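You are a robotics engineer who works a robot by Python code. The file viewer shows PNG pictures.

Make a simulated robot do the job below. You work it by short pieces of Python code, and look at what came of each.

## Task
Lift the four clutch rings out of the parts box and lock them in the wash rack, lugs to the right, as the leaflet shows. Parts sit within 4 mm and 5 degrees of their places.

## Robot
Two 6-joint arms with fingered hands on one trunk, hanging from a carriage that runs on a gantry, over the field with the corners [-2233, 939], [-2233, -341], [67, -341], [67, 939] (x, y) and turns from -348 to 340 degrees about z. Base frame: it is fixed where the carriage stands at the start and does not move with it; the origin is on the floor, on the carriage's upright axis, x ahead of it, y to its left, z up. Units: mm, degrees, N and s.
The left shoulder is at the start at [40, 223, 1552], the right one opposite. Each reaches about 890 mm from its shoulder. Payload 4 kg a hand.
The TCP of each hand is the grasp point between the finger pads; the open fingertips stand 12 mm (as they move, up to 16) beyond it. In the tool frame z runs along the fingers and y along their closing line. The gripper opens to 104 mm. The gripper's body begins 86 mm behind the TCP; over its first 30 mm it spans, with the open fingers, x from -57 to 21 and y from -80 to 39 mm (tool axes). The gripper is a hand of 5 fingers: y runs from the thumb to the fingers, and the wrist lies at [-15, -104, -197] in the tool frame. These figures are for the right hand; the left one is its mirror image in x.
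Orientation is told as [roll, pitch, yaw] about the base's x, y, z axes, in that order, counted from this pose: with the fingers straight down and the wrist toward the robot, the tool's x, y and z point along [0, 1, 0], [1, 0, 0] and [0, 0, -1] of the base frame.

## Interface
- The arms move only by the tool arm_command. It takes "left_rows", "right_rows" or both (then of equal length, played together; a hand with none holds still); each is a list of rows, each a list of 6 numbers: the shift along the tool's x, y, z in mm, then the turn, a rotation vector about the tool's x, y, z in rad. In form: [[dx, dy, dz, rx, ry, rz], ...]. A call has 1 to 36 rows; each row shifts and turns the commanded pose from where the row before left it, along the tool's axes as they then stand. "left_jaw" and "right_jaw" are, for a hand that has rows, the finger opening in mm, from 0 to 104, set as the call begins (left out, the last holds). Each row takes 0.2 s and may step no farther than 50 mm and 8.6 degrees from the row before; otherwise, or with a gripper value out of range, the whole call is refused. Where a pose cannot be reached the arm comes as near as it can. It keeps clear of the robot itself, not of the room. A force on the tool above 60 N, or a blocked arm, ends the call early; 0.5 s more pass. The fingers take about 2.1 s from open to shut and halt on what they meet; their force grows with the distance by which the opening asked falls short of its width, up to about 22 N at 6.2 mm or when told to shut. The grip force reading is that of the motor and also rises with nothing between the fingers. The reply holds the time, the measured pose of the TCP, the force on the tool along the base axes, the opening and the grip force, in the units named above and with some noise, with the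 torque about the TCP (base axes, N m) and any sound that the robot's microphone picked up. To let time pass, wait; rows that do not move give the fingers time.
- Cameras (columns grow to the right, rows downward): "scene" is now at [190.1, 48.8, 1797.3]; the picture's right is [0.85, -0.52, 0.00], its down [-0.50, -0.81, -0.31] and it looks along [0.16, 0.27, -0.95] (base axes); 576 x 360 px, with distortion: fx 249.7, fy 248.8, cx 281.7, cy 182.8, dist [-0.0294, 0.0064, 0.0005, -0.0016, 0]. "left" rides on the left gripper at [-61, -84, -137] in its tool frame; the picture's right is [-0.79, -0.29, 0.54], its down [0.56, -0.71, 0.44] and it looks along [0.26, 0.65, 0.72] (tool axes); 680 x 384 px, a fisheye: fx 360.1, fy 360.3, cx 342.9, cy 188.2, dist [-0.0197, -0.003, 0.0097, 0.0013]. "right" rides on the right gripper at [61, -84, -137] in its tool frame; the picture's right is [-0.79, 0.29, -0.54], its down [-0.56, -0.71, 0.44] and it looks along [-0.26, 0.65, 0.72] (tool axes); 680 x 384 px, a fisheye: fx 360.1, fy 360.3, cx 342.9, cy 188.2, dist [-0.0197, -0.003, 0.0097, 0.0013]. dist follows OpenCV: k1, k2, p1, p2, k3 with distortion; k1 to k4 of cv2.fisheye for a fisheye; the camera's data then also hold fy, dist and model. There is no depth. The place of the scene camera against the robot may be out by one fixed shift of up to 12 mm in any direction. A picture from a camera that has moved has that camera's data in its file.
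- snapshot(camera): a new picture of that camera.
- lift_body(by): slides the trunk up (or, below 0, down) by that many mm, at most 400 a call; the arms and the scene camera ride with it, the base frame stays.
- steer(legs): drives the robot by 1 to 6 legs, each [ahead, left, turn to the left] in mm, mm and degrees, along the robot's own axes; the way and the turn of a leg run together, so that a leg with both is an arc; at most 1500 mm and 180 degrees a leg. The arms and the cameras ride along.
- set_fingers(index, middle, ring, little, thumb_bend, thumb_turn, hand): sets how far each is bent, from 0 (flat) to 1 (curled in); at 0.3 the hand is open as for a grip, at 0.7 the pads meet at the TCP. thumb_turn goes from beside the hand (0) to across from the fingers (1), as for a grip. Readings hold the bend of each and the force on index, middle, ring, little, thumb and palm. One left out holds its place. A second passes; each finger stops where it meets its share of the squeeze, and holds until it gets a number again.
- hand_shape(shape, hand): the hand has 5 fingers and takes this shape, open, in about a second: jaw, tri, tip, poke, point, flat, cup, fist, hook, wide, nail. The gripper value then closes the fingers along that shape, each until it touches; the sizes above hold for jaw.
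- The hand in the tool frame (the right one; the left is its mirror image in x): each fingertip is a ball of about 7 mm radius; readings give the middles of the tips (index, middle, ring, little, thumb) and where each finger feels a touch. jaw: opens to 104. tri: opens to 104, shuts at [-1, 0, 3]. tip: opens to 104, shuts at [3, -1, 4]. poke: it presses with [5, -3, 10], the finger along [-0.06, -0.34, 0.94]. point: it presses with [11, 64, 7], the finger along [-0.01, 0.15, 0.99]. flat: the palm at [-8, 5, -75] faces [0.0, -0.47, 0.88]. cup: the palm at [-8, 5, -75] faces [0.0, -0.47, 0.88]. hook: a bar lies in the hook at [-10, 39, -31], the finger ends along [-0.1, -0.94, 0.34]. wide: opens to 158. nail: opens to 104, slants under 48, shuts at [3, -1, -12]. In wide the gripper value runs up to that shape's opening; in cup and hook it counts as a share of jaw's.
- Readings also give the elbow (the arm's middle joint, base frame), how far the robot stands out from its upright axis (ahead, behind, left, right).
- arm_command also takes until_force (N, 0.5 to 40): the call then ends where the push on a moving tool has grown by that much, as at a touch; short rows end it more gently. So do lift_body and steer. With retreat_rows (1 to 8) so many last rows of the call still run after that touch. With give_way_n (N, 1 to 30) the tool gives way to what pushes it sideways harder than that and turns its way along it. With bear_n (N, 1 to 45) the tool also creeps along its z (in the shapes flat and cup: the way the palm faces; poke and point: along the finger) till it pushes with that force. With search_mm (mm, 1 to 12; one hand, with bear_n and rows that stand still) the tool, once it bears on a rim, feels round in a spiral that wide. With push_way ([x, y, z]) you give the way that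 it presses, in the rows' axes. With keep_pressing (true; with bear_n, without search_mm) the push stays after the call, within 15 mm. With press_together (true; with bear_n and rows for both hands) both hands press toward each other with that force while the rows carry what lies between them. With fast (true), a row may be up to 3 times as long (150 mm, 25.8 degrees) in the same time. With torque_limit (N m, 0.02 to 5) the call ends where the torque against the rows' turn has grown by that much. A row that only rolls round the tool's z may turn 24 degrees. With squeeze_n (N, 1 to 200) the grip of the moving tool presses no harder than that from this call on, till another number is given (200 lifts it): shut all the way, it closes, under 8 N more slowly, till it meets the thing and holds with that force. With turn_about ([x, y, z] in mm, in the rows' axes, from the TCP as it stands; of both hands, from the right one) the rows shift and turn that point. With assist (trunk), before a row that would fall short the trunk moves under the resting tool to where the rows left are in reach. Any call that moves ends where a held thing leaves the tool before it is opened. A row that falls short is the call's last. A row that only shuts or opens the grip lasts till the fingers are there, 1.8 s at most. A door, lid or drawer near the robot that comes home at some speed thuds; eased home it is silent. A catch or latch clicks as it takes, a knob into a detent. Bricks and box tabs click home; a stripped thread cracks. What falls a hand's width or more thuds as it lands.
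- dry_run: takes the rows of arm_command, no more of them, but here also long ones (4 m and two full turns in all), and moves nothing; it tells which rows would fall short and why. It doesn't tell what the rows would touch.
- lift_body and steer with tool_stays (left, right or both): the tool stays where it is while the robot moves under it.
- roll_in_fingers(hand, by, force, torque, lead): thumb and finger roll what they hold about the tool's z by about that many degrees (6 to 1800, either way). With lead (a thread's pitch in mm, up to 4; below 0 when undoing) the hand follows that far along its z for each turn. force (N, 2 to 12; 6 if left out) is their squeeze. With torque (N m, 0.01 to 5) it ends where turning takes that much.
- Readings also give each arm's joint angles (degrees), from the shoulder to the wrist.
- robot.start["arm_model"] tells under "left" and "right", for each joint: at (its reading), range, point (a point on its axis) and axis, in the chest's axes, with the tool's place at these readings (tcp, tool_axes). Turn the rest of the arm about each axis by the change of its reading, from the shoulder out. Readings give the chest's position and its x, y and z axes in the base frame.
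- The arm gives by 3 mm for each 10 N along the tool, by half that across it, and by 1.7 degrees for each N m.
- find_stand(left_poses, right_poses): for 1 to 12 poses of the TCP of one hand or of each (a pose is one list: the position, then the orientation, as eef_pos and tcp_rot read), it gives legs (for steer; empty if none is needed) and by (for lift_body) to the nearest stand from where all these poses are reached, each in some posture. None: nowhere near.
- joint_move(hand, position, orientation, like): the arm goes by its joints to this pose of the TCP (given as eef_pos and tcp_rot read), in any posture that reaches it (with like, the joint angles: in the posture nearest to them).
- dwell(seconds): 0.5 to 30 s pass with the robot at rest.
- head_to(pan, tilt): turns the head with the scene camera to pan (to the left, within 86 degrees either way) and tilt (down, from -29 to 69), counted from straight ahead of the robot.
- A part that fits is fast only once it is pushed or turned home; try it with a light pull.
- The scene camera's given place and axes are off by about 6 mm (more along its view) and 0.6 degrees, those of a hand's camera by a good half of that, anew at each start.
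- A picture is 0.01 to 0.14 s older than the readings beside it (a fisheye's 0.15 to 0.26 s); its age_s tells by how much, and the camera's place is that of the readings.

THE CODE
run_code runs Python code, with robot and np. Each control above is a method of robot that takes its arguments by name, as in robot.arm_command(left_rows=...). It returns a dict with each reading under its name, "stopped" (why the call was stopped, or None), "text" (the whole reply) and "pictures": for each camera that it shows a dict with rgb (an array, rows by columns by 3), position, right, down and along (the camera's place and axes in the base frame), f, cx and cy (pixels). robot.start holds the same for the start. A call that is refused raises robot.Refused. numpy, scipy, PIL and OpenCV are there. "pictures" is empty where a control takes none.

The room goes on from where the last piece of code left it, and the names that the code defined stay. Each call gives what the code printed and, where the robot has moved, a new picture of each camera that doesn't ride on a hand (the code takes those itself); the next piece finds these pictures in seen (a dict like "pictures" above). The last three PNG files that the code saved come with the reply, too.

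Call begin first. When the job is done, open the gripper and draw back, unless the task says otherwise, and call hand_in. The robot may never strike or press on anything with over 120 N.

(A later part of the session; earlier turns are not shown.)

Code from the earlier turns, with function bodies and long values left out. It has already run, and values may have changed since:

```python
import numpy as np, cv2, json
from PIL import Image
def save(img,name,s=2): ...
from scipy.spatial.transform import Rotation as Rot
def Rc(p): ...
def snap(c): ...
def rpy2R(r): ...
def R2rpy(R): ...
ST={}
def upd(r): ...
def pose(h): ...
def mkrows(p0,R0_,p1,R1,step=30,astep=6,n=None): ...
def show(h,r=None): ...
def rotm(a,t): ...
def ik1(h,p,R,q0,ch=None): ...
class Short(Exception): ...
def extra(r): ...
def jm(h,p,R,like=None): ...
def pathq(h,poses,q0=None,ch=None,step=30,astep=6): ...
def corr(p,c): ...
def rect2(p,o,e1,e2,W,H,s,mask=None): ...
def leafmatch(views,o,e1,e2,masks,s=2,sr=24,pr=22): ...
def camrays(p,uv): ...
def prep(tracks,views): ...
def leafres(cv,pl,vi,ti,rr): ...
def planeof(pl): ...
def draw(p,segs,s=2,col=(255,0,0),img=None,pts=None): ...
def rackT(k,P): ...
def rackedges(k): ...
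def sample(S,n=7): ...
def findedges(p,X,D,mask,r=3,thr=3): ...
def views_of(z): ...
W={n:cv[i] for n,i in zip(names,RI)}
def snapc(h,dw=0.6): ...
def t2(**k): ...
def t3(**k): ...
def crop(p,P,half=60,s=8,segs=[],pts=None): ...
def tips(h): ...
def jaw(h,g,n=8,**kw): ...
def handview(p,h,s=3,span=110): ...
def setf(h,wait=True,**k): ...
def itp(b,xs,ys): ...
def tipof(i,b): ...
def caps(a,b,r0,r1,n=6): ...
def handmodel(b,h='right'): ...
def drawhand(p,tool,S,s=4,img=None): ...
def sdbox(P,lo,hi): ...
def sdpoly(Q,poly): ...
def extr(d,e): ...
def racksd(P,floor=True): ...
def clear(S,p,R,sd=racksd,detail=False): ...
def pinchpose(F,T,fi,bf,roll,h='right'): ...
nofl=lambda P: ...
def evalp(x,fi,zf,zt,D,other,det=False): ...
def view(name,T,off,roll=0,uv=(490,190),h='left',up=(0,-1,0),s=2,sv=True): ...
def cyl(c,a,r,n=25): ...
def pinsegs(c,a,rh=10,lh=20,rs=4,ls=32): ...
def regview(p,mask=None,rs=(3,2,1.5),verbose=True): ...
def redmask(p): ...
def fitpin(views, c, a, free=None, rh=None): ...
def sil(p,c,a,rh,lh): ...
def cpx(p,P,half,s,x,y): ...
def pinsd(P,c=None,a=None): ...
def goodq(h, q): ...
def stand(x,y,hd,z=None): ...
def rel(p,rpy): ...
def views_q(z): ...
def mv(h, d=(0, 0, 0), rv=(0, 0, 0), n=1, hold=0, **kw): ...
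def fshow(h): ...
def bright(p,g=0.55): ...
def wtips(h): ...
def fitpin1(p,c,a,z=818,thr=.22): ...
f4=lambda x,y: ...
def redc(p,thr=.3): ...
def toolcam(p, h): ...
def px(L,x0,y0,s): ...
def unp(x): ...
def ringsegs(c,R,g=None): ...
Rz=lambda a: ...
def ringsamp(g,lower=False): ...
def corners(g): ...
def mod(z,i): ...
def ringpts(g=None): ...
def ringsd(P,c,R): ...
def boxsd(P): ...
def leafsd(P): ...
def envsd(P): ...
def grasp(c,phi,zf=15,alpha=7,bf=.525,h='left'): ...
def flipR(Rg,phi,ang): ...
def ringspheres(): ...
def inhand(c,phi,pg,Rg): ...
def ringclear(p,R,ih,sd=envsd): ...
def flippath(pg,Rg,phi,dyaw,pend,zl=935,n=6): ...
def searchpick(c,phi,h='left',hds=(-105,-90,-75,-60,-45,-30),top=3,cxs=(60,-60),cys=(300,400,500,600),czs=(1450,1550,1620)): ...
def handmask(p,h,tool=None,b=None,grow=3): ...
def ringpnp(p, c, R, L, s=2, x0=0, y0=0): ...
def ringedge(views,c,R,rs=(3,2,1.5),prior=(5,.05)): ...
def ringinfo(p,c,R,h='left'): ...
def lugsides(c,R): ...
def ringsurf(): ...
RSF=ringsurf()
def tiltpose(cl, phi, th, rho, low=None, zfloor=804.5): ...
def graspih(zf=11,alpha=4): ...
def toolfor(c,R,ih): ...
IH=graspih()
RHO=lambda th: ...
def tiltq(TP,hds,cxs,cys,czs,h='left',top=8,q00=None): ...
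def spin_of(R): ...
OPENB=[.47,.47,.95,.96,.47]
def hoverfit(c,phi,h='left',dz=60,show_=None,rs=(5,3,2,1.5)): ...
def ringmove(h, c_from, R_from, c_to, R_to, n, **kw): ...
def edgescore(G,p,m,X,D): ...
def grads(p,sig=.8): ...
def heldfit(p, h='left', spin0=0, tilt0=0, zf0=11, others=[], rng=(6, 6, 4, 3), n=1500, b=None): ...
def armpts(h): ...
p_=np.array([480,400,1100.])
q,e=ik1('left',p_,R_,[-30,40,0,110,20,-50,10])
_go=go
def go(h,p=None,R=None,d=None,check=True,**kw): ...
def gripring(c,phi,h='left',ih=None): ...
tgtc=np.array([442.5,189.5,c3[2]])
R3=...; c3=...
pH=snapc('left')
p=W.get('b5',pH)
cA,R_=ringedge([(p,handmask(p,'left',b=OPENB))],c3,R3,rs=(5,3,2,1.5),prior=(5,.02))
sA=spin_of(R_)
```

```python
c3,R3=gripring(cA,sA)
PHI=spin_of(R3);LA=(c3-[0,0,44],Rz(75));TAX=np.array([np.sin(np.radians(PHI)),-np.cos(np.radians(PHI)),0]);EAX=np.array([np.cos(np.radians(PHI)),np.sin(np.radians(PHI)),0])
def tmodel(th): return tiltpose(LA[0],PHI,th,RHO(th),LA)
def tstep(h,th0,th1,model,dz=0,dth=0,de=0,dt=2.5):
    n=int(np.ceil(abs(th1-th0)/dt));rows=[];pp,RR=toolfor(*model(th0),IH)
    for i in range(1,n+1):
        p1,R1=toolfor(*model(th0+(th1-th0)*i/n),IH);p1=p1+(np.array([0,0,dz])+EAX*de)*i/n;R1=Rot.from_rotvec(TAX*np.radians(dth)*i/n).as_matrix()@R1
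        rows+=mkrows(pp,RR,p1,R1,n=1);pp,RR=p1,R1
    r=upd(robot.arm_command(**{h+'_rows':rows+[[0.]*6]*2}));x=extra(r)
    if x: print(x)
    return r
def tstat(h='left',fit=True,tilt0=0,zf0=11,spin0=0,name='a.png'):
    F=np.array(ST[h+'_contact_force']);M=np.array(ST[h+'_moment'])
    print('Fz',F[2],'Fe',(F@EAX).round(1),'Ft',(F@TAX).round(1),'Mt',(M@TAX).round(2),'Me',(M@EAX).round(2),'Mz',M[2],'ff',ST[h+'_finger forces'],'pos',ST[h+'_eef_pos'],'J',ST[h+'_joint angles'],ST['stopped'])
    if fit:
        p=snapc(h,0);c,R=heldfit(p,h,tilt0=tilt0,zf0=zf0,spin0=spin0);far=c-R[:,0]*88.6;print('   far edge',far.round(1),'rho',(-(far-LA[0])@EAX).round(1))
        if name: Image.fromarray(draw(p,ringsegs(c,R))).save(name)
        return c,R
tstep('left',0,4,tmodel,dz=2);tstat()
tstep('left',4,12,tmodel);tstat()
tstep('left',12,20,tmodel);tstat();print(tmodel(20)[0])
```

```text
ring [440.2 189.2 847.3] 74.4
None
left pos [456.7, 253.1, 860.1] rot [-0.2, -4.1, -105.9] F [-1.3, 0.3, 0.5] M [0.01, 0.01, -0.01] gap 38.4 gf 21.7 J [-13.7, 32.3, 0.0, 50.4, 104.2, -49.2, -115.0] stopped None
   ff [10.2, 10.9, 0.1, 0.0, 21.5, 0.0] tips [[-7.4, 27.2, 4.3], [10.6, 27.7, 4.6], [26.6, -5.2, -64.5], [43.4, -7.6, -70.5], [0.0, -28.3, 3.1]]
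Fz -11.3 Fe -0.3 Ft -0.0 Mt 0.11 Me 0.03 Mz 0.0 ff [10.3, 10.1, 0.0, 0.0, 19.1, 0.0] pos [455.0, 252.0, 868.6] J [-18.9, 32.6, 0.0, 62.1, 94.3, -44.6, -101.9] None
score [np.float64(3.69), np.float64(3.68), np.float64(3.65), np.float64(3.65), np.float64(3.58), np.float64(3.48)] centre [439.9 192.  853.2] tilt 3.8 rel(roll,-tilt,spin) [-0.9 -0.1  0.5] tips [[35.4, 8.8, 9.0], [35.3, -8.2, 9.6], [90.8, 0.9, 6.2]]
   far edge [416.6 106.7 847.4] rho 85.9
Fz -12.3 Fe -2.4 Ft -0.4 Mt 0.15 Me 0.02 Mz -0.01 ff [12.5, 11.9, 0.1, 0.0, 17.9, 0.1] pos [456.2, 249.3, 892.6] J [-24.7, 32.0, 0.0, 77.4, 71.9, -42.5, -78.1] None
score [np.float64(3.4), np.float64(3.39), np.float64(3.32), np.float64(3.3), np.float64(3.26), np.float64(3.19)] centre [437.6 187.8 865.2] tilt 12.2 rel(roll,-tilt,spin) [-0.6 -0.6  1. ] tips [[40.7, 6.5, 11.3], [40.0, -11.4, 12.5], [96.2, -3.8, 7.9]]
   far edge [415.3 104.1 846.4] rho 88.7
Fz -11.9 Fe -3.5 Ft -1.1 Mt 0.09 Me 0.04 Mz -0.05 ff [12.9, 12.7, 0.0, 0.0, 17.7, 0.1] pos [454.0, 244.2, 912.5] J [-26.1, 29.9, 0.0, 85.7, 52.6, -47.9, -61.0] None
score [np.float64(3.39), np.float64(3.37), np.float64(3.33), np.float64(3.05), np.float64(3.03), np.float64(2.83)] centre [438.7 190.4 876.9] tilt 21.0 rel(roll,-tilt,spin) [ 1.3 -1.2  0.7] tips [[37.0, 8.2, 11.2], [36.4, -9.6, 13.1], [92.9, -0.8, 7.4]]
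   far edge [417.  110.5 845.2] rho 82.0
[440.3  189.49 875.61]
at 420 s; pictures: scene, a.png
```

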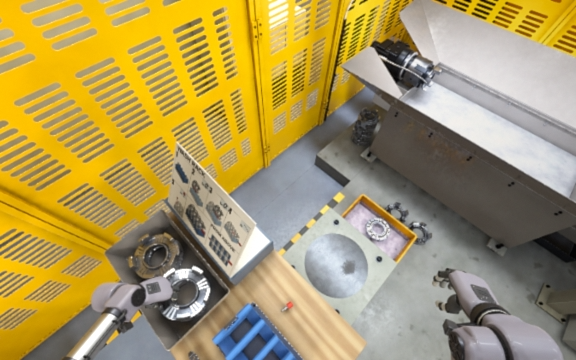

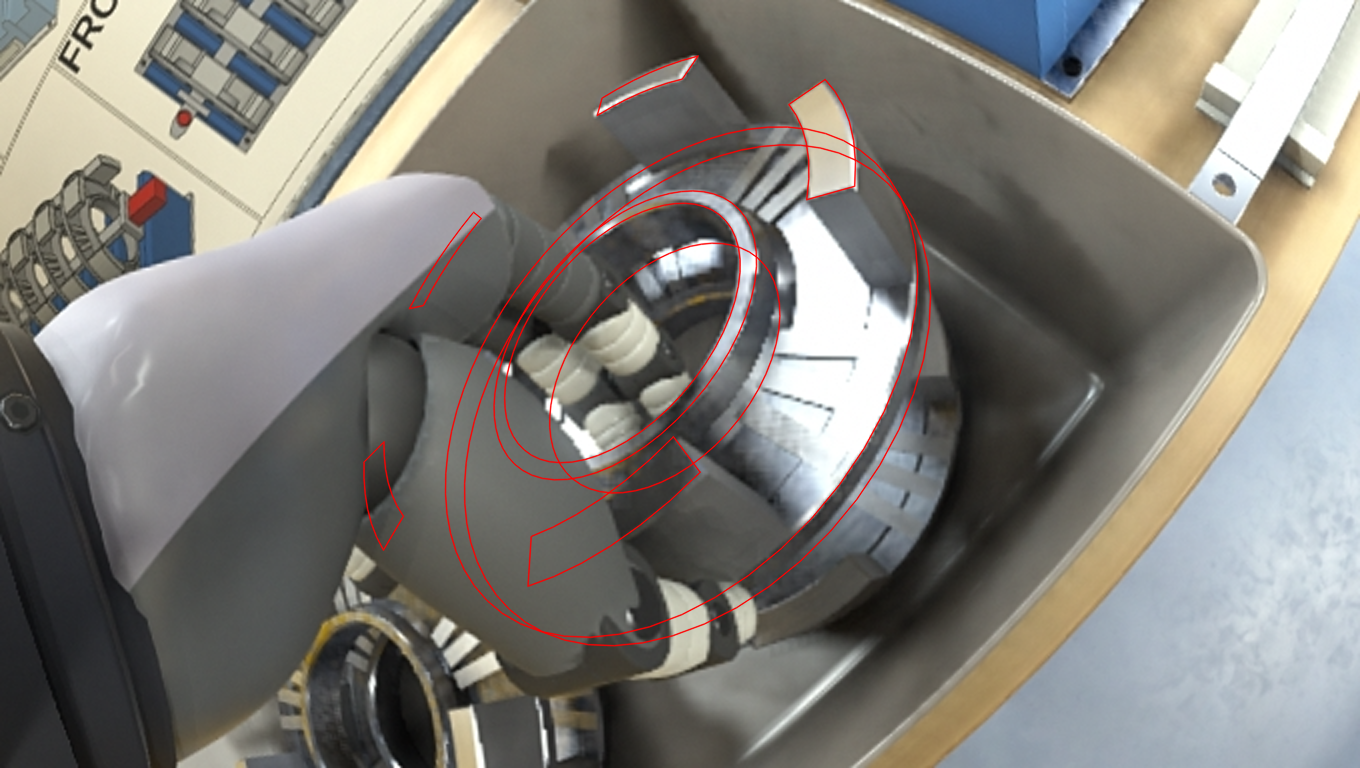

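```python
def viatool(p,h):
    q=toolcam(p,h);P,R=p['tool'];q['position']=P+R@q['position'];q['right'],q['down'],q['along']=(R@Rc(q)).T;return q
def tstat(h='left',fit=True,tilt0=0,zf0=11,spin0=0,name='a.png'):
    F=np.array(ST[h+'_contact_force']);M=np.array(ST[h+'_moment'])
    print('Fz',F[2],'Fe',(F@EAX).round(1),'Ft',(F@TAX).round(1),'Mt',(M@TAX).round(2),'Me',(M@EAX).round(2),'Mz',M[2],'ff',ST[h+'_finger forces'],'pos',ST[h+'_eef_pos'],'J',ST[h+'_joint angles'],ST['stopped'])
    if fit:
        p=viatool(snapc(h,0),h);c,R=heldfit(p,h,tilt0=tilt0,zf0=zf0,spin0=spin0);far=c-R[:,0]*88.6;print('   far edge',far.round(1),'rho',(-(far-LA[0])@EAX).round(1))
        if name: Image.fromarray(draw(p,ringsegs(c,R))).save(name)
        return c,R
def tok(h='left'): return abs(np.array(ST[h+'_moment'])@TAX)<.4 and abs(np.array(ST[h+'_contact_force'])@EAX)<8 and not ST['stopped']
TH=20
for th in(30,40,50,60):
    tstep('left',TH,th,tmodel);TH=th;print(TH);tstat()
    if not tok(): break
```

```text
30
Fz -13.3 Fe -3.1 Ft -1.3 Mt 0.06 Me 0.1 Mz -0.12 ff [13.9, 13.7, 0.0, 0.0, 17.0, 0.0] pos [451.1, 235.9, 936.5] J [-24.5, 26.1, 0.0, 91.7, 35.3, -59.4, -49.0] None
score [np.float64(3.25), np.float64(3.25), np.float64(3.21), np.float64(3.17), np.float64(3.07), np.float64(3.06)] centre [435.8 187.1 890.5] tilt 30.2 rel(roll,-tilt,spin) [ 2.1 -0.6  2. ] tips [[38.4, 6.1, 12.7], [37.0, -12.8, 11.4], [93.0, -4.0, 9.0]]
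   far edge [417.9 112.6 846. ] rho 79.8
40
Fz -9.8 Fe -1.0 Ft -0.2 Mt -0.07 Me 0.01 Mz 0.01 ff [13.6, 11.9, 0.0, 0.1, 17.8, 0.0] pos [448.4, 224.7, 956.0] J [-20.4, 20.2, 0.0, 93.6, 20.7, -72.1, -44.6] None
score [np.float64(2.89), np.float64(2.88), np.float64(2.81), np.float64(2.8), np.float64(2.8), np.float64(2.66)] centre [436.3 182.8 903.5] tilt 38.9 rel(roll,-tilt,spin) [2.3 0.9 1.2] tips [[37.9, 7.6, 11.2], [37.4, -11.0, 10.6], [93.0, -1.5, 8.8]]
   far edge [419.4 115.9 847.9] rho 76.3
50
Fz -9.2 Fe 0.1 Ft -1.1 Mt -0.03 Me 0.06 Mz 0.03 ff [12.8, 12.6, 0.0, 0.0, 16.6, 0.1] pos [445.2, 210.5, 968.8] J [-14.1, 13.3, 0.0, 90.5, 7.0, -82.6, -44.3] None
score [np.float64(2.61), np.float64(2.58), np.float64(2.56), np.float64(2.54), np.float64(2.52), np.float64(2.08)] centre [434.8 177.5 908.6] tilt 46.6 rel(roll,-tilt,spin) [3.5 3.1 2.4] tips [[38.8, 6.4, 12.7], [38.5, -11.7, 13.4], [93.7, -4.5, 13.3]]
   far edge [422.  118.  844.2] rho 73.5
60
Fz -5.8 Fe 0.9 Ft 0.2 Mt -0.18 Me -0.01 Mz 0.03 ff [12.4, 11.8, 0.0, 0.0, 18.7, 0.1] pos [441.0, 193.8, 979.3] J [-7.8, 7.0, 0.0, 83.9, -6.1, -89.1, -44.4] None
score [np.float64(2.58), np.float64(2.56), np.float64(2.49), np.float64(2.49), np.float64(2.31), np.float64(2.15)] centre [433.5 168.1 918.1] tilt 54.0 rel(roll,-tilt,spin) [3.3 5.6 1.2] tips [[37.0, 7.9, 10.5], [36.9, -10.8, 9.9], [91.6, -2.1, 12.6]]
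   far edge [421.7 117.3 846.5] rho 74.2
at 425 s; pictures: scene, a.png
```

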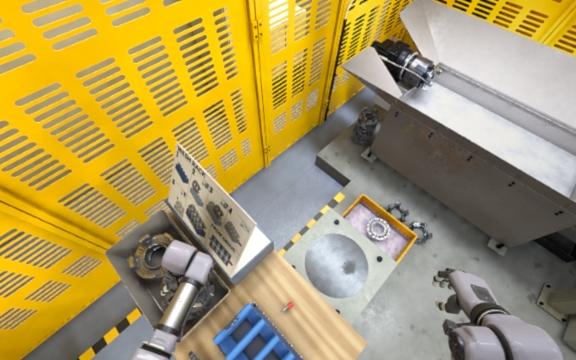

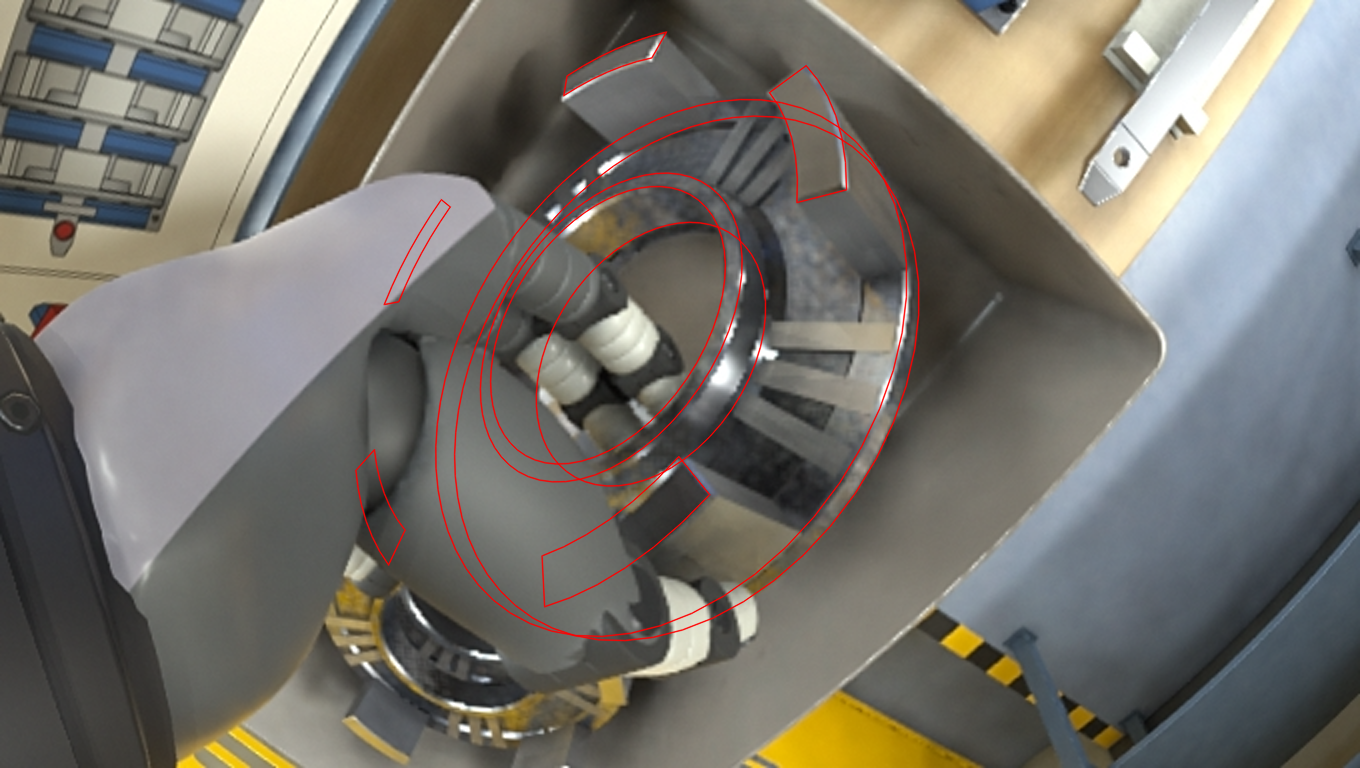

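```python
def hstep(h,dz=0,de=0,dth=0,dt_=0,n=3): return mv(h,np.array([0,0,dz])+EAX*de+TAX*dt_,rv=TAX*dth,n=n,hold=2)
for a in[(4,0,0),(4,0,0),(4,-3,3),(4,-3,3)]:
    hstep('left',*a);tstat(tilt0=-3)
    if not tok(): break
```

```text
Fz -12.9 Fe -1.4 Ft 2.3 Mt -0.0 Me 0.01 Mz 0.18 ff [16.1, 12.5, 0.0, 0.1, 16.1, 0.1] pos [440.9, 192.6, 981.7] J [-7.9, 6.9, 0.0, 84.5, -6.4, -89.9, -44.2] None
score [np.float64(1.35), np.float64(1.19), np.float64(1.17), np.float64(1.14), np.float64(1.1), np.float64(1.08)] centre [440.6 164.3 916. ] tilt 52.3 rel(roll,-tilt,spin) [-3.6  7.5 -5.8] tips [[37.4, 18.5, 13.9], [40.4, 0.5, 12.6], [93.7, 15.9, 18.3]]
   far edge [417.8 115.  846. ] rho 77.5
Fz -16.5 Fe -2.4 Ft 0.8 Mt 0.08 Me -0.12 Mz 0.17 ff [17.6, 14.3, 0.1, 0.0, 15.1, 0.0] pos [440.8, 192.8, 984.7] J [-8.0, 7.0, 0.0, 85.2, -6.5, -90.5, -44.2] None
score [np.float64(1.27), np.float64(1.12), np.float64(1.11), np.float64(1.1), np.float64(1.1), np.float64(0.97)] centre [441.3 165.4 920.6] tilt 52.0 rel(roll,-tilt,spin) [-0.9  7.7 -3.9] tips [[34.9, 18.0, 12.5], [36.3, -0.4, 11.8], [89.8, 13.1, 17.4]]
   far edge [421.3 114.5 850.9] rho 77.0
Fz -16.4 Fe -0.6 Ft -0.3 Mt 0.25 Me 0.14 Mz 0.0 ff [17.2, 15.9, 0.0, 0.0, 16.2, 0.1] pos [440.0, 190.3, 988.6] J [-6.3, 5.6, 0.0, 82.9, -10.0, -92.4, -44.8] None
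score [np.float64(1.03), np.float64(1.03), np.float64(0.91), np.float64(0.89), np.float64(0.86), np.float64(0.81)] centre [434.9 167.8 919.8] tilt 63.0 rel(roll,-tilt,spin) [1.8 0.  3. ] tips [[38.9, 8.6, 9.3], [37.9, -10.9, 7.6], [93.7, -5.1, 7.2]]
   far edge [428.4 128.1 840.9] rho 62.1
Fz -20.4 Fe 0.7 Ft 0.1 Mt 0.45 Me 0.01 Mz -0.04 ff [19.7, 16.8, 0.0, 0.0, 15.9, 0.0] pos [438.2, 188.0, 993.0] J [-4.6, 4.2, 0.0, 80.2, -13.9, -93.7, -44.6] None
score [np.float64(1.08), np.float64(1.04), np.float64(0.98), np.float64(0.97), np.float64(0.94), np.float64(0.88)] centre [435.9 170.4 921.7] tilt 68.7 rel(roll,-tilt,spin) [ 3.4 -2.3  3.6] tips [[38.4, 9.5, 8.4], [38.4, -9.1, 6.6], [93.7, -2.5, 4.7]]
   far edge [432.5 138.3 839.2] rho 51.2
at 430 s; pictures: scene, a.png
```

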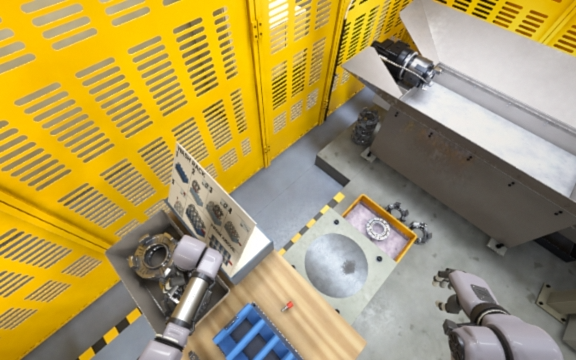

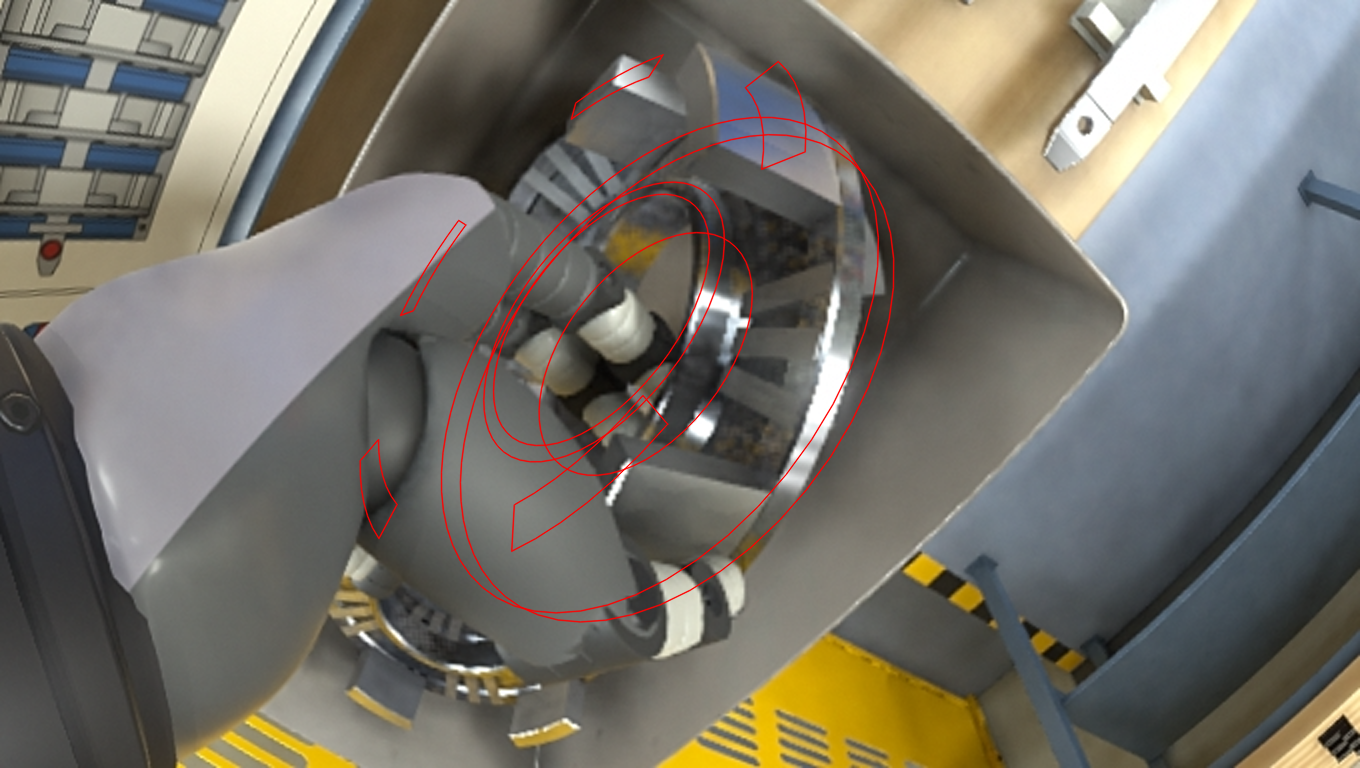

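```python
fshow('left');print(ST['left_touch'])
p=viatool(snapc('left',0),'left')
c,R=heldfit(p,rng=(12,12,7,45),n=14000)
Image.fromarray(draw(bright(p,.7),ringsegs(c,R),s=3)[:,600:1600]).save('a.png');save(bright(p,.7)['rgb'][:,200:533],'b.png',3)
print('axis',R[:,2],'radial',R[:,0],'lowest',(RSF@R.T+c)[:,2].min(),'clear low',ringsd(RSF@R.T+c,*LA).min(),'box',boxsd(RSF@R.T+c).min())
```

```text
left pos [438.2, 188.0, 993.0] rot [-0.2, 62.5, -105.8] F [0.3, 0.6, -20.4] M [0.44, -0.11, -0.04] gap 41.9 gf 22.2 J [-4.6, 4.2, 0.0, 80.2, -13.9, -93.7, -44.6] stopped None
   ff [19.7, 16.8, 0.0, 0.0, 15.9, 0.0] tips [[-8.7, 34.8, 4.2], [9.8, 33.3, 6.9], [26.6, -3.6, -65.7], [43.1, -7.4, -71.2], [-0.3, -21.3, 2.3]]
[[-10.3, 31.9, 1.4], [11.6, 30.3, 5.9], None, None, [-1.8, -15.9, 3.1]]
score [np.float64(2.37), np.float64(2.17), np.float64(2.09), np.float64(1.91), np.float64(1.68), np.float64(1.65)] centre [430.  179.7 918.5] tilt 71.9 rel(roll,-tilt,spin) [23.1 -4.1  2.9] tips [[38.8, 7.8, 13.6], [39.3, -10.4, 18.2], [94.3, -4.3, 11.7]]
axis [ 0.15 -0.94  0.31] radial [0.06 0.32 0.95] lowest 834.2904555812557 clear low 3.7563001700775764 box 19.107735156252797
at 430 s; pictures: a.png, b.png
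```

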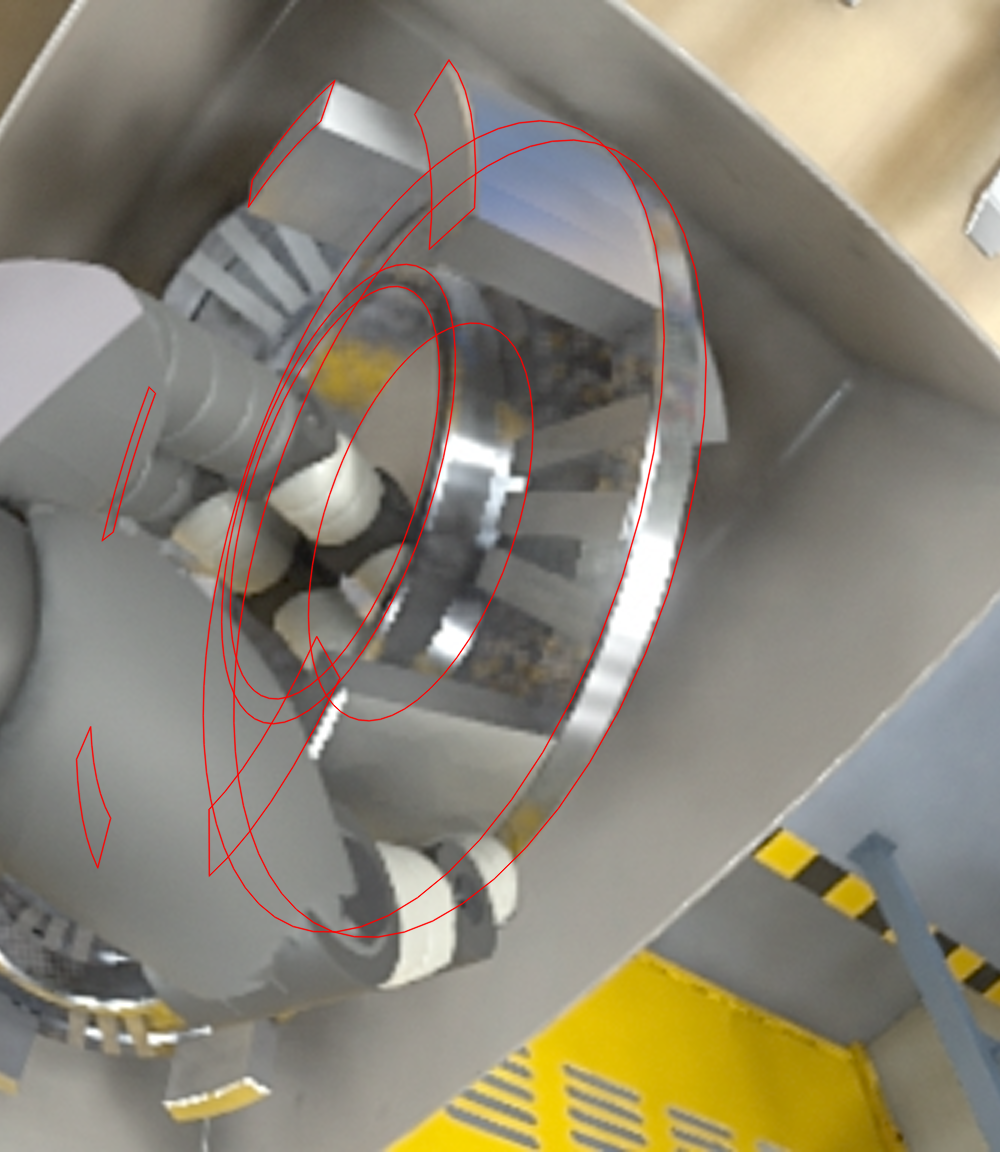

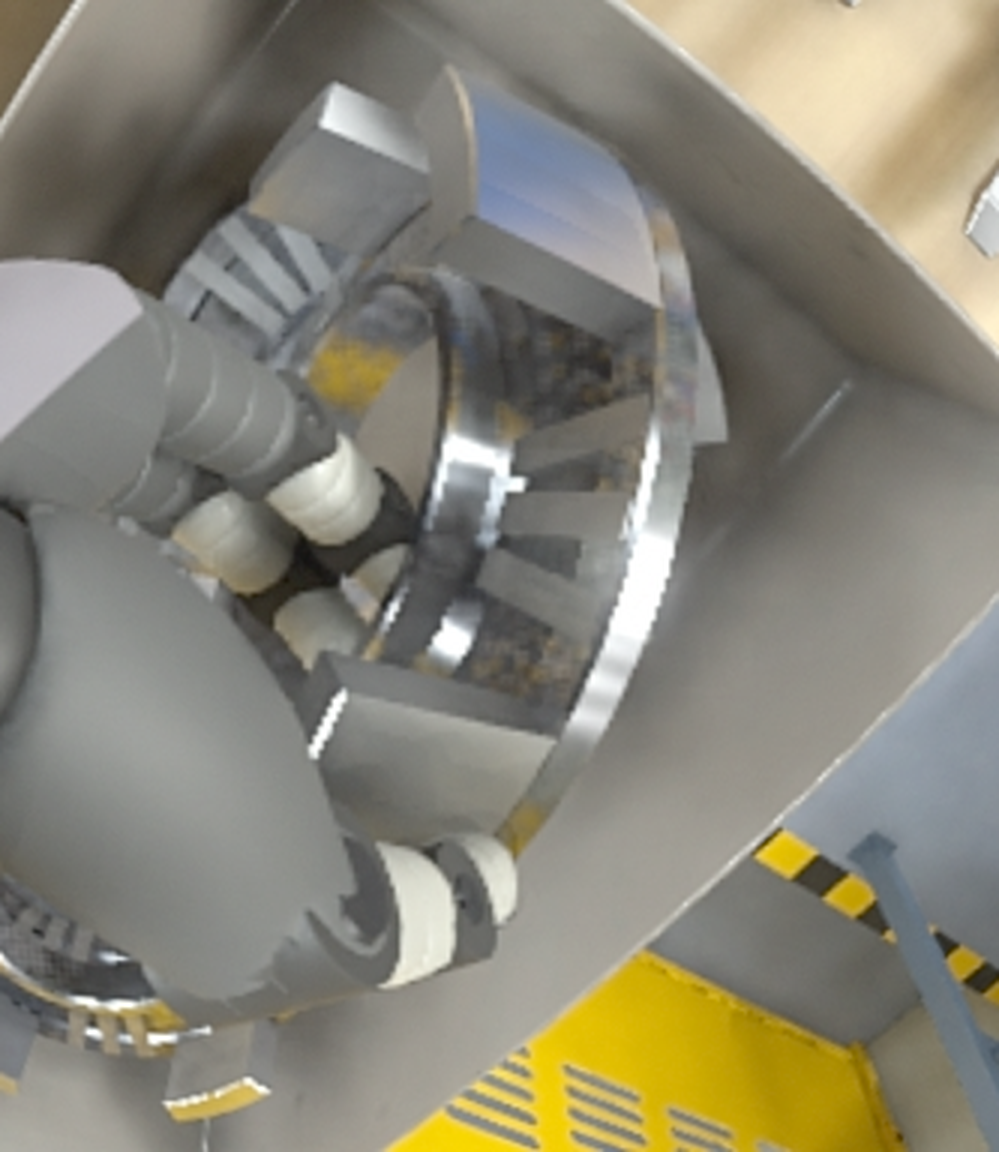

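```python
import inspect
p=snapc('left')
c,R=heldfit(p,'left',spin0=0,tilt0=0,zf0=11,rng=(12,12,7,45),n=14000)
im=draw(p,ringsegs(c,R),s=2)
im.save('a.png') if hasattr(im,'save') else save(im,'a.png',1)
save(p['rgb'],'b.png',2)
s=snap('scene');save(s['rgb'],'c.png',3)
fshow('left');print(ST['left_fingertips'],ST['left_bend'],ST.get('left_touch'))
```

```text
score [np.float64(2.35), np.float64(2.33), np.float64(2.3), np.float64(2.16), np.float64(1.85), np.float64(1.69)] centre [432.  178.2 918.6] tilt 71.8 rel(roll,-tilt,spin) [22.6 -4.1  2.7] tips [[38.9, 9.5, 12.1], [39.4, -8.7, 16.5], [94.4, -2.3, 10.1]]
left pos [438.2, 187.8, 992.9] rot [-0.2, 62.5, -105.8] F [0.8, -0.4, -19.6] M [0.36, -0.09, 0.0] gap 41.9 gf 22.1 J [-4.6, 4.2, 0.0, 80.2, -13.9, -93.7, -44.6] stopped None
   ff [19.6, 16.9, 0.1, 0.0, 15.9, 0.0] tips [[-8.7, 34.8, 4.2], [9.8, 33.3, 6.9], [26.6, -3.6, -65.7], [43.1, -7.4, -71.2], [-0.3, -21.3, 2.3]]
[[-8.7, 34.8, 4.2], [9.8, 33.3, 6.9], [26.6, -3.6, -65.7], [43.1, -7.4, -71.2], [-0.3, -21.3, 2.3]] [0.48, 0.49, 1.0, 1.0, 0.57, 1.0] [[-10.8, 31.7, 1.3], [10.9, 29.7, 5.4], None, None, [-1.0, -16.2, 3.7]]
at 430 s; pictures: scene, a.png, b.png, c.png
```

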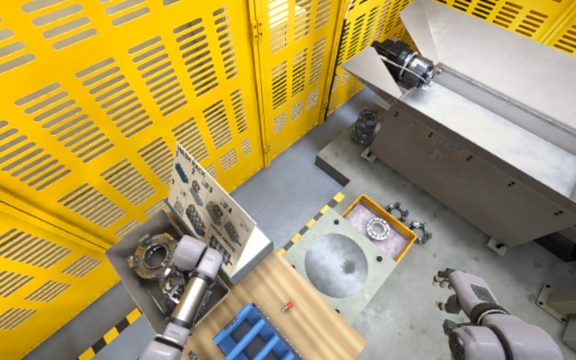

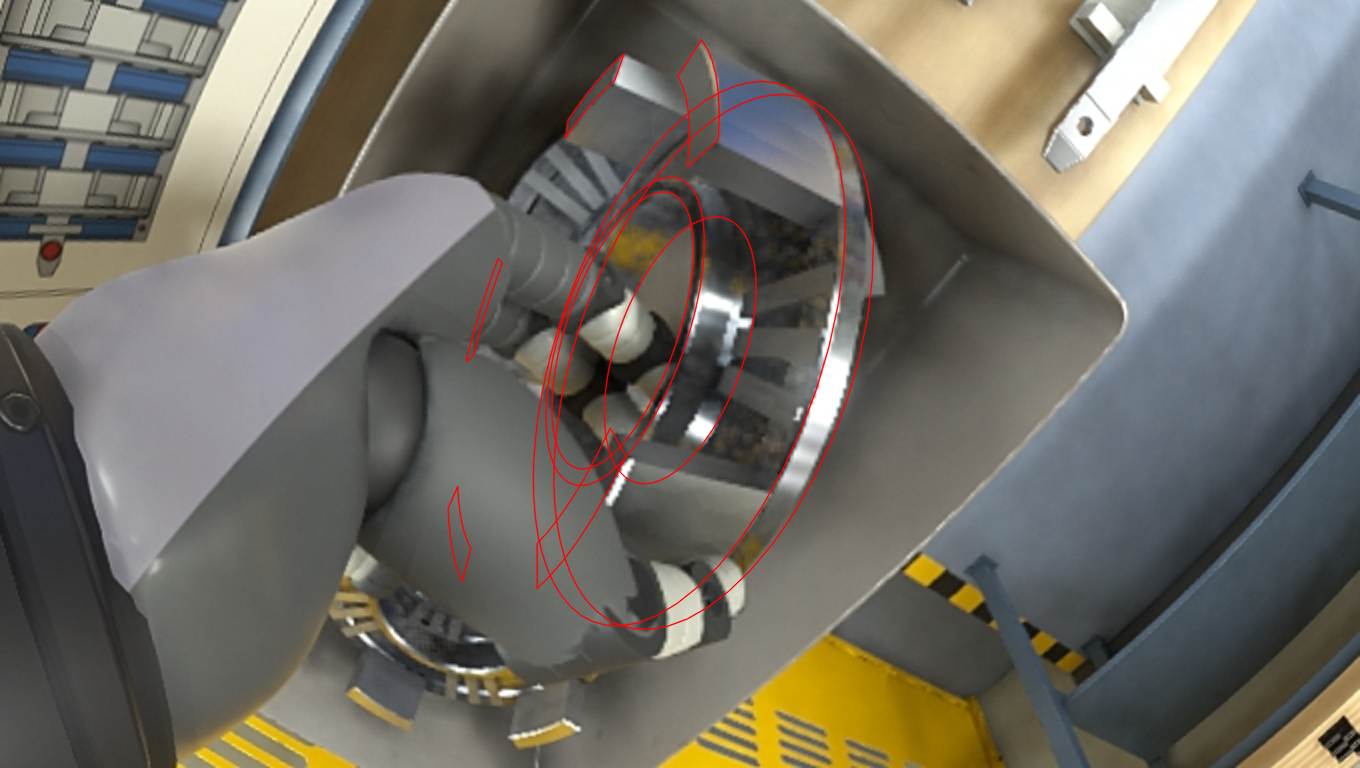

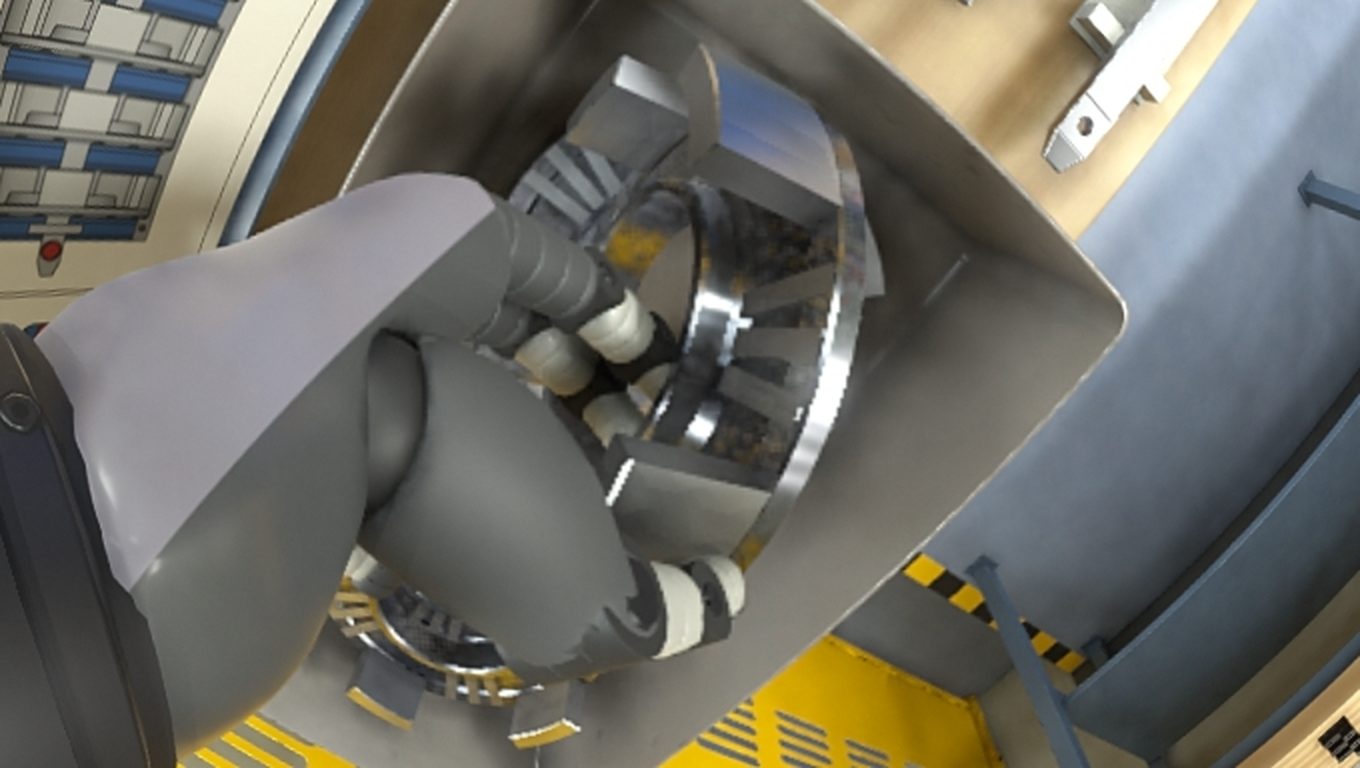

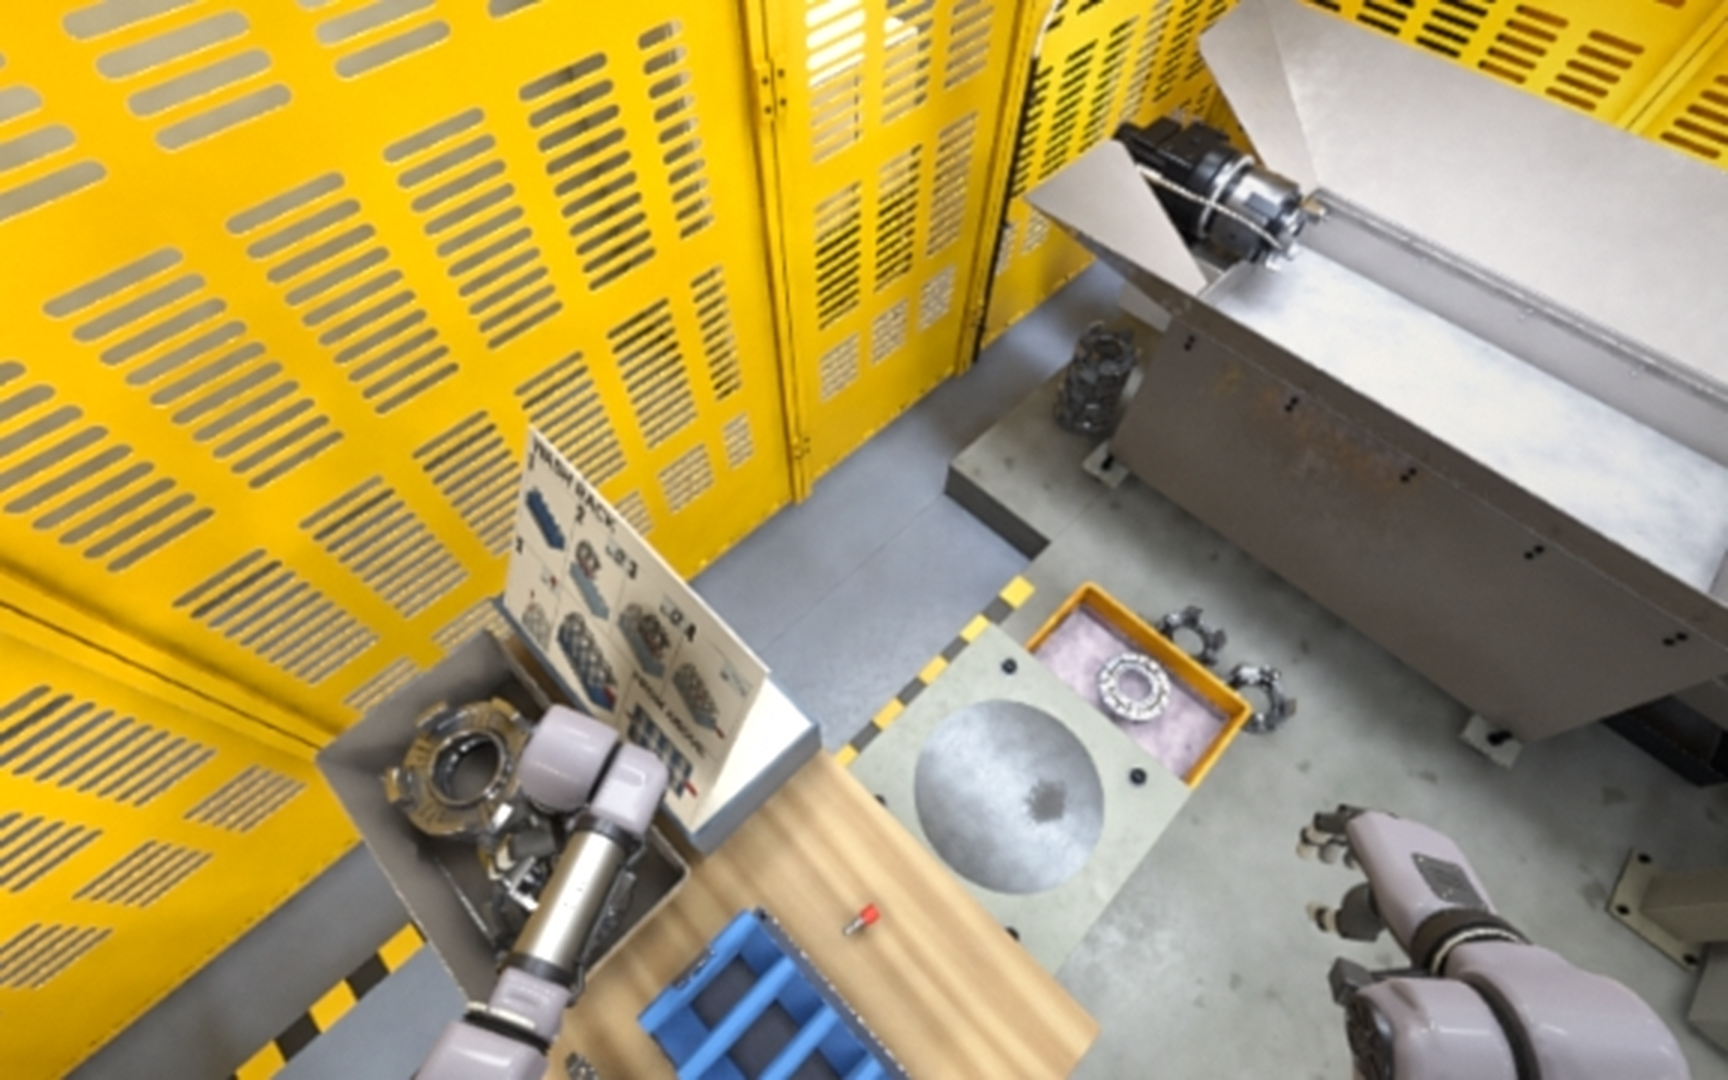

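```python
p0,R0_=pose('left');ihA=(R0_.T@(c-p0),R0_.T@R)
ax=np.cross(R[:,2],[0,0,-1.]);ax/=np.linalg.norm(ax)
fc=c+R@[44.5,0,13]
HB=[.48,.49,1,1,.57]
SL=handmodel(HB,'left')
for dz,da in [(0,0),(10,3),(20,8),(30,14),(40,18),(70,18),(110,18),(140,18)]:
    Q=rotm(ax,np.radians(da));R1=Q@R;c1=fc+Q@(c-fc)+[0,0,dz]
    pt,Rt=toolfor(c1,R1,ihA);X=RSF@R1.T+c1
    qs,w,j=pathq('left',[(pt,Rt)])
    print(dz,da,'tilt',np.degrees(np.arccos(R1[2,2])).round(1),'low',X[:,2].min().round(),'lower',ringsd(X,*LA).min().round(1),'box',boxsd(X).min().round(1),'hand',round(clear(SL,pt,Rt,envsd)),pt.round(),R2rpy(Rt).round(),qs[-1].round(),round(w,1))
```

```text
0 0 tilt 71.8 low 834.0 lower 4.0 box 21.0 hand 77 [438. 188. 993.] [  -0.   63. -106.] [ -4.   4.   0.  80. -14. -94. -45.] 0.0
10 3 tilt 74.8 low 843.0 lower 11.1 box 22.2 hand 82 [ 438.  186. 1003.] [  -3.   65. -108.] [ -3.   4.   0.  79. -16. -97. -45.] 0.0
20 8 tilt 79.8 low 852.0 lower 20.8 box 23.8 hand 86 [ 439.  184. 1014.] [ -10.   70. -114.] [  -0.    3.    0.   75.  -19. -101.  -46.] 0.0
30 14 tilt 85.8 low 861.0 lower 28.2 box 26.1 hand 73 [ 439.  181. 1024.] [ -22.   74. -126.] [   3.    2.    0.   70.  -22. -104.  -47.] 0.0
40 18 tilt 89.8 low 872.0 lower 37.0 box 29.5 hand 61 [ 440.  179. 1034.] [ -34.   77. -138.] [   5.    1.    0.   67.  -24. -107.  -48.] 0.0
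70 18 tilt 89.8 low 902.0 lower 66.0 box 45.0 hand 76 [ 440.  179. 1064.] [ -34.   77. -138.] [   4.    1.    0.   74.  -25. -112.  -50.] 0.0
110 18 tilt 89.8 low 942.0 lower 104.0 box 72.2 hand 96 [ 440.  179. 1104.] [ -34.   77. -138.] [   2.    1.    0.   81.  -27. -115.  -53.] 18.3
140 18 tilt 89.8 low 972.0 lower 132.7 box 95.7 hand 111 [ 440.  179. 1134.] [ -34.   77. -138.] [   1.    0.    0.   85.  -31. -115.  -55.] 40.4
at 430 s; pictures: none, as the robot has not moved
```

```python
def playposes(h,poses,hold=2,**kw):
    pp,RR=pose(h);rows=[]
    for p1,R1 in poses: rows+=mkrows(pp,RR,p1,R1,n=1);pp,RR=p1,R1
    rows+=[[0.]*6]*hold
    for i in range(0,len(rows),36):
        r=upd(robot.arm_command(**{h+'_rows':rows[i:i+36]},**kw));x=extra(r)
        if x: print(x)
        if r['stopped'] or 'out of reach' in r['text']: print('STOP',r['stopped']);break
    return r
poses=[]
for t in np.linspace(0,1,15)[1:]:
    s_=t*t*(3-2*t);dz=40*s_;da=17*s_
    Q=rotm(ax,np.radians(da));poses.append(toolfor(fc+Q@(c-fc)+[0,0,dz],Q@R,ihA))
playposes('left',poses)
fshow('left')
p=snapc('left',0.5)
c,R=heldfit(p,'left',spin0=0,tilt0=0,zf0=11,rng=(12,12,7,45),n=14000)
Image.fromarray(draw(p,ringsegs(c,R),s=2)).save('a.png');print(R.round(2),ST['left_touch'])
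```

```text
left pos [440.5, 179.3, 1036.2] rot [-29.4, 75.6, -133.4] F [-0.7, -0.2, -19.3] M [-0.04, -0.12, 0.0] gap 41.2 gf 21.5 J [4.3, 1.7, 0.0, 69.8, -22.7, -107.1, -48.2] stopped None
   ff [16.0, 17.2, 0.1, 0.0, 13.3, 0.1] tips [[-8.7, 34.8, 4.2], [9.2, 36.4, 6.4], [26.6, -3.6, -65.7], [43.1, -7.4, -71.2], [-0.9, -17.4, 0.7]]
score [np.float64(1.7), np.float64(1.38), np.float64(1.32), np.float64(1.3), np.float64(1.3), np.float64(1.11)] centre [429.7 191.7 960.3] tilt 86.5 rel(roll,-tilt,spin) [26.1 -2.1  4.1] tips [[41.0, 9.2, 14.0], [38.0, -7.6, 20.1], [92.6, -1.9, 16.3]]
[[ 0.08 -0.97  0.21]
 [ 0.08 -0.2  -0.98]
 [ 0.99  0.1   0.06]] [[-8.8, 33.3, 3.7], [10.5, 31.8, 6.4], None, None, [-2.0, -12.9, 3.2]]
at 435 s; pictures: scene, a.png
```

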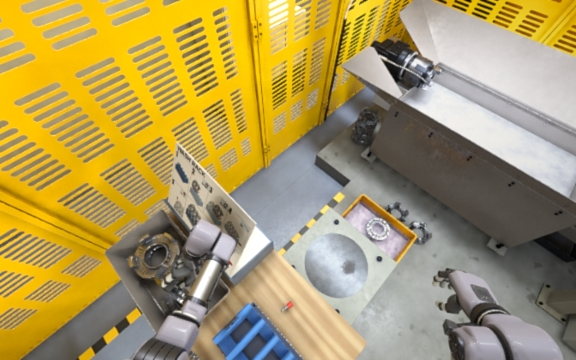

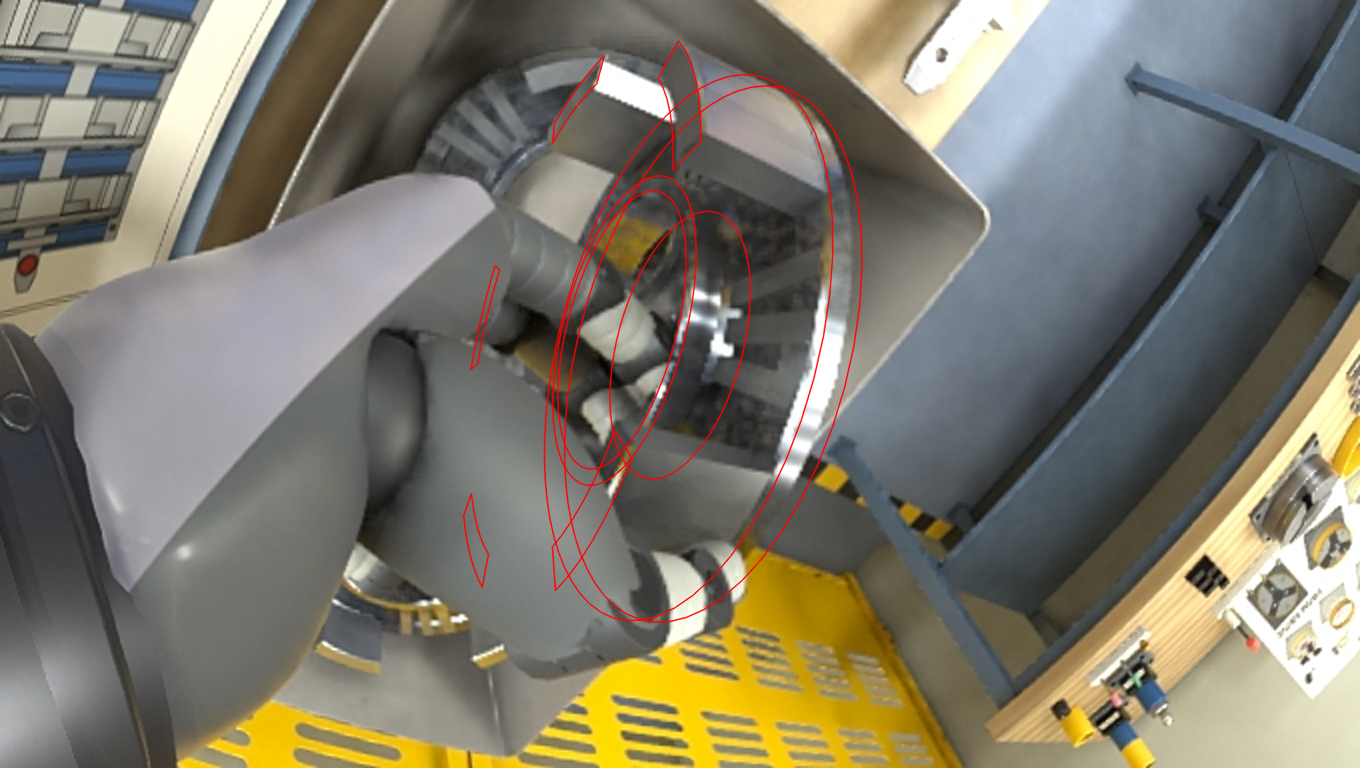

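```python
save(p['rgb'][10:340,230:460],'a.png',4)
```

```text
at 435 s; pictures: a.png
```

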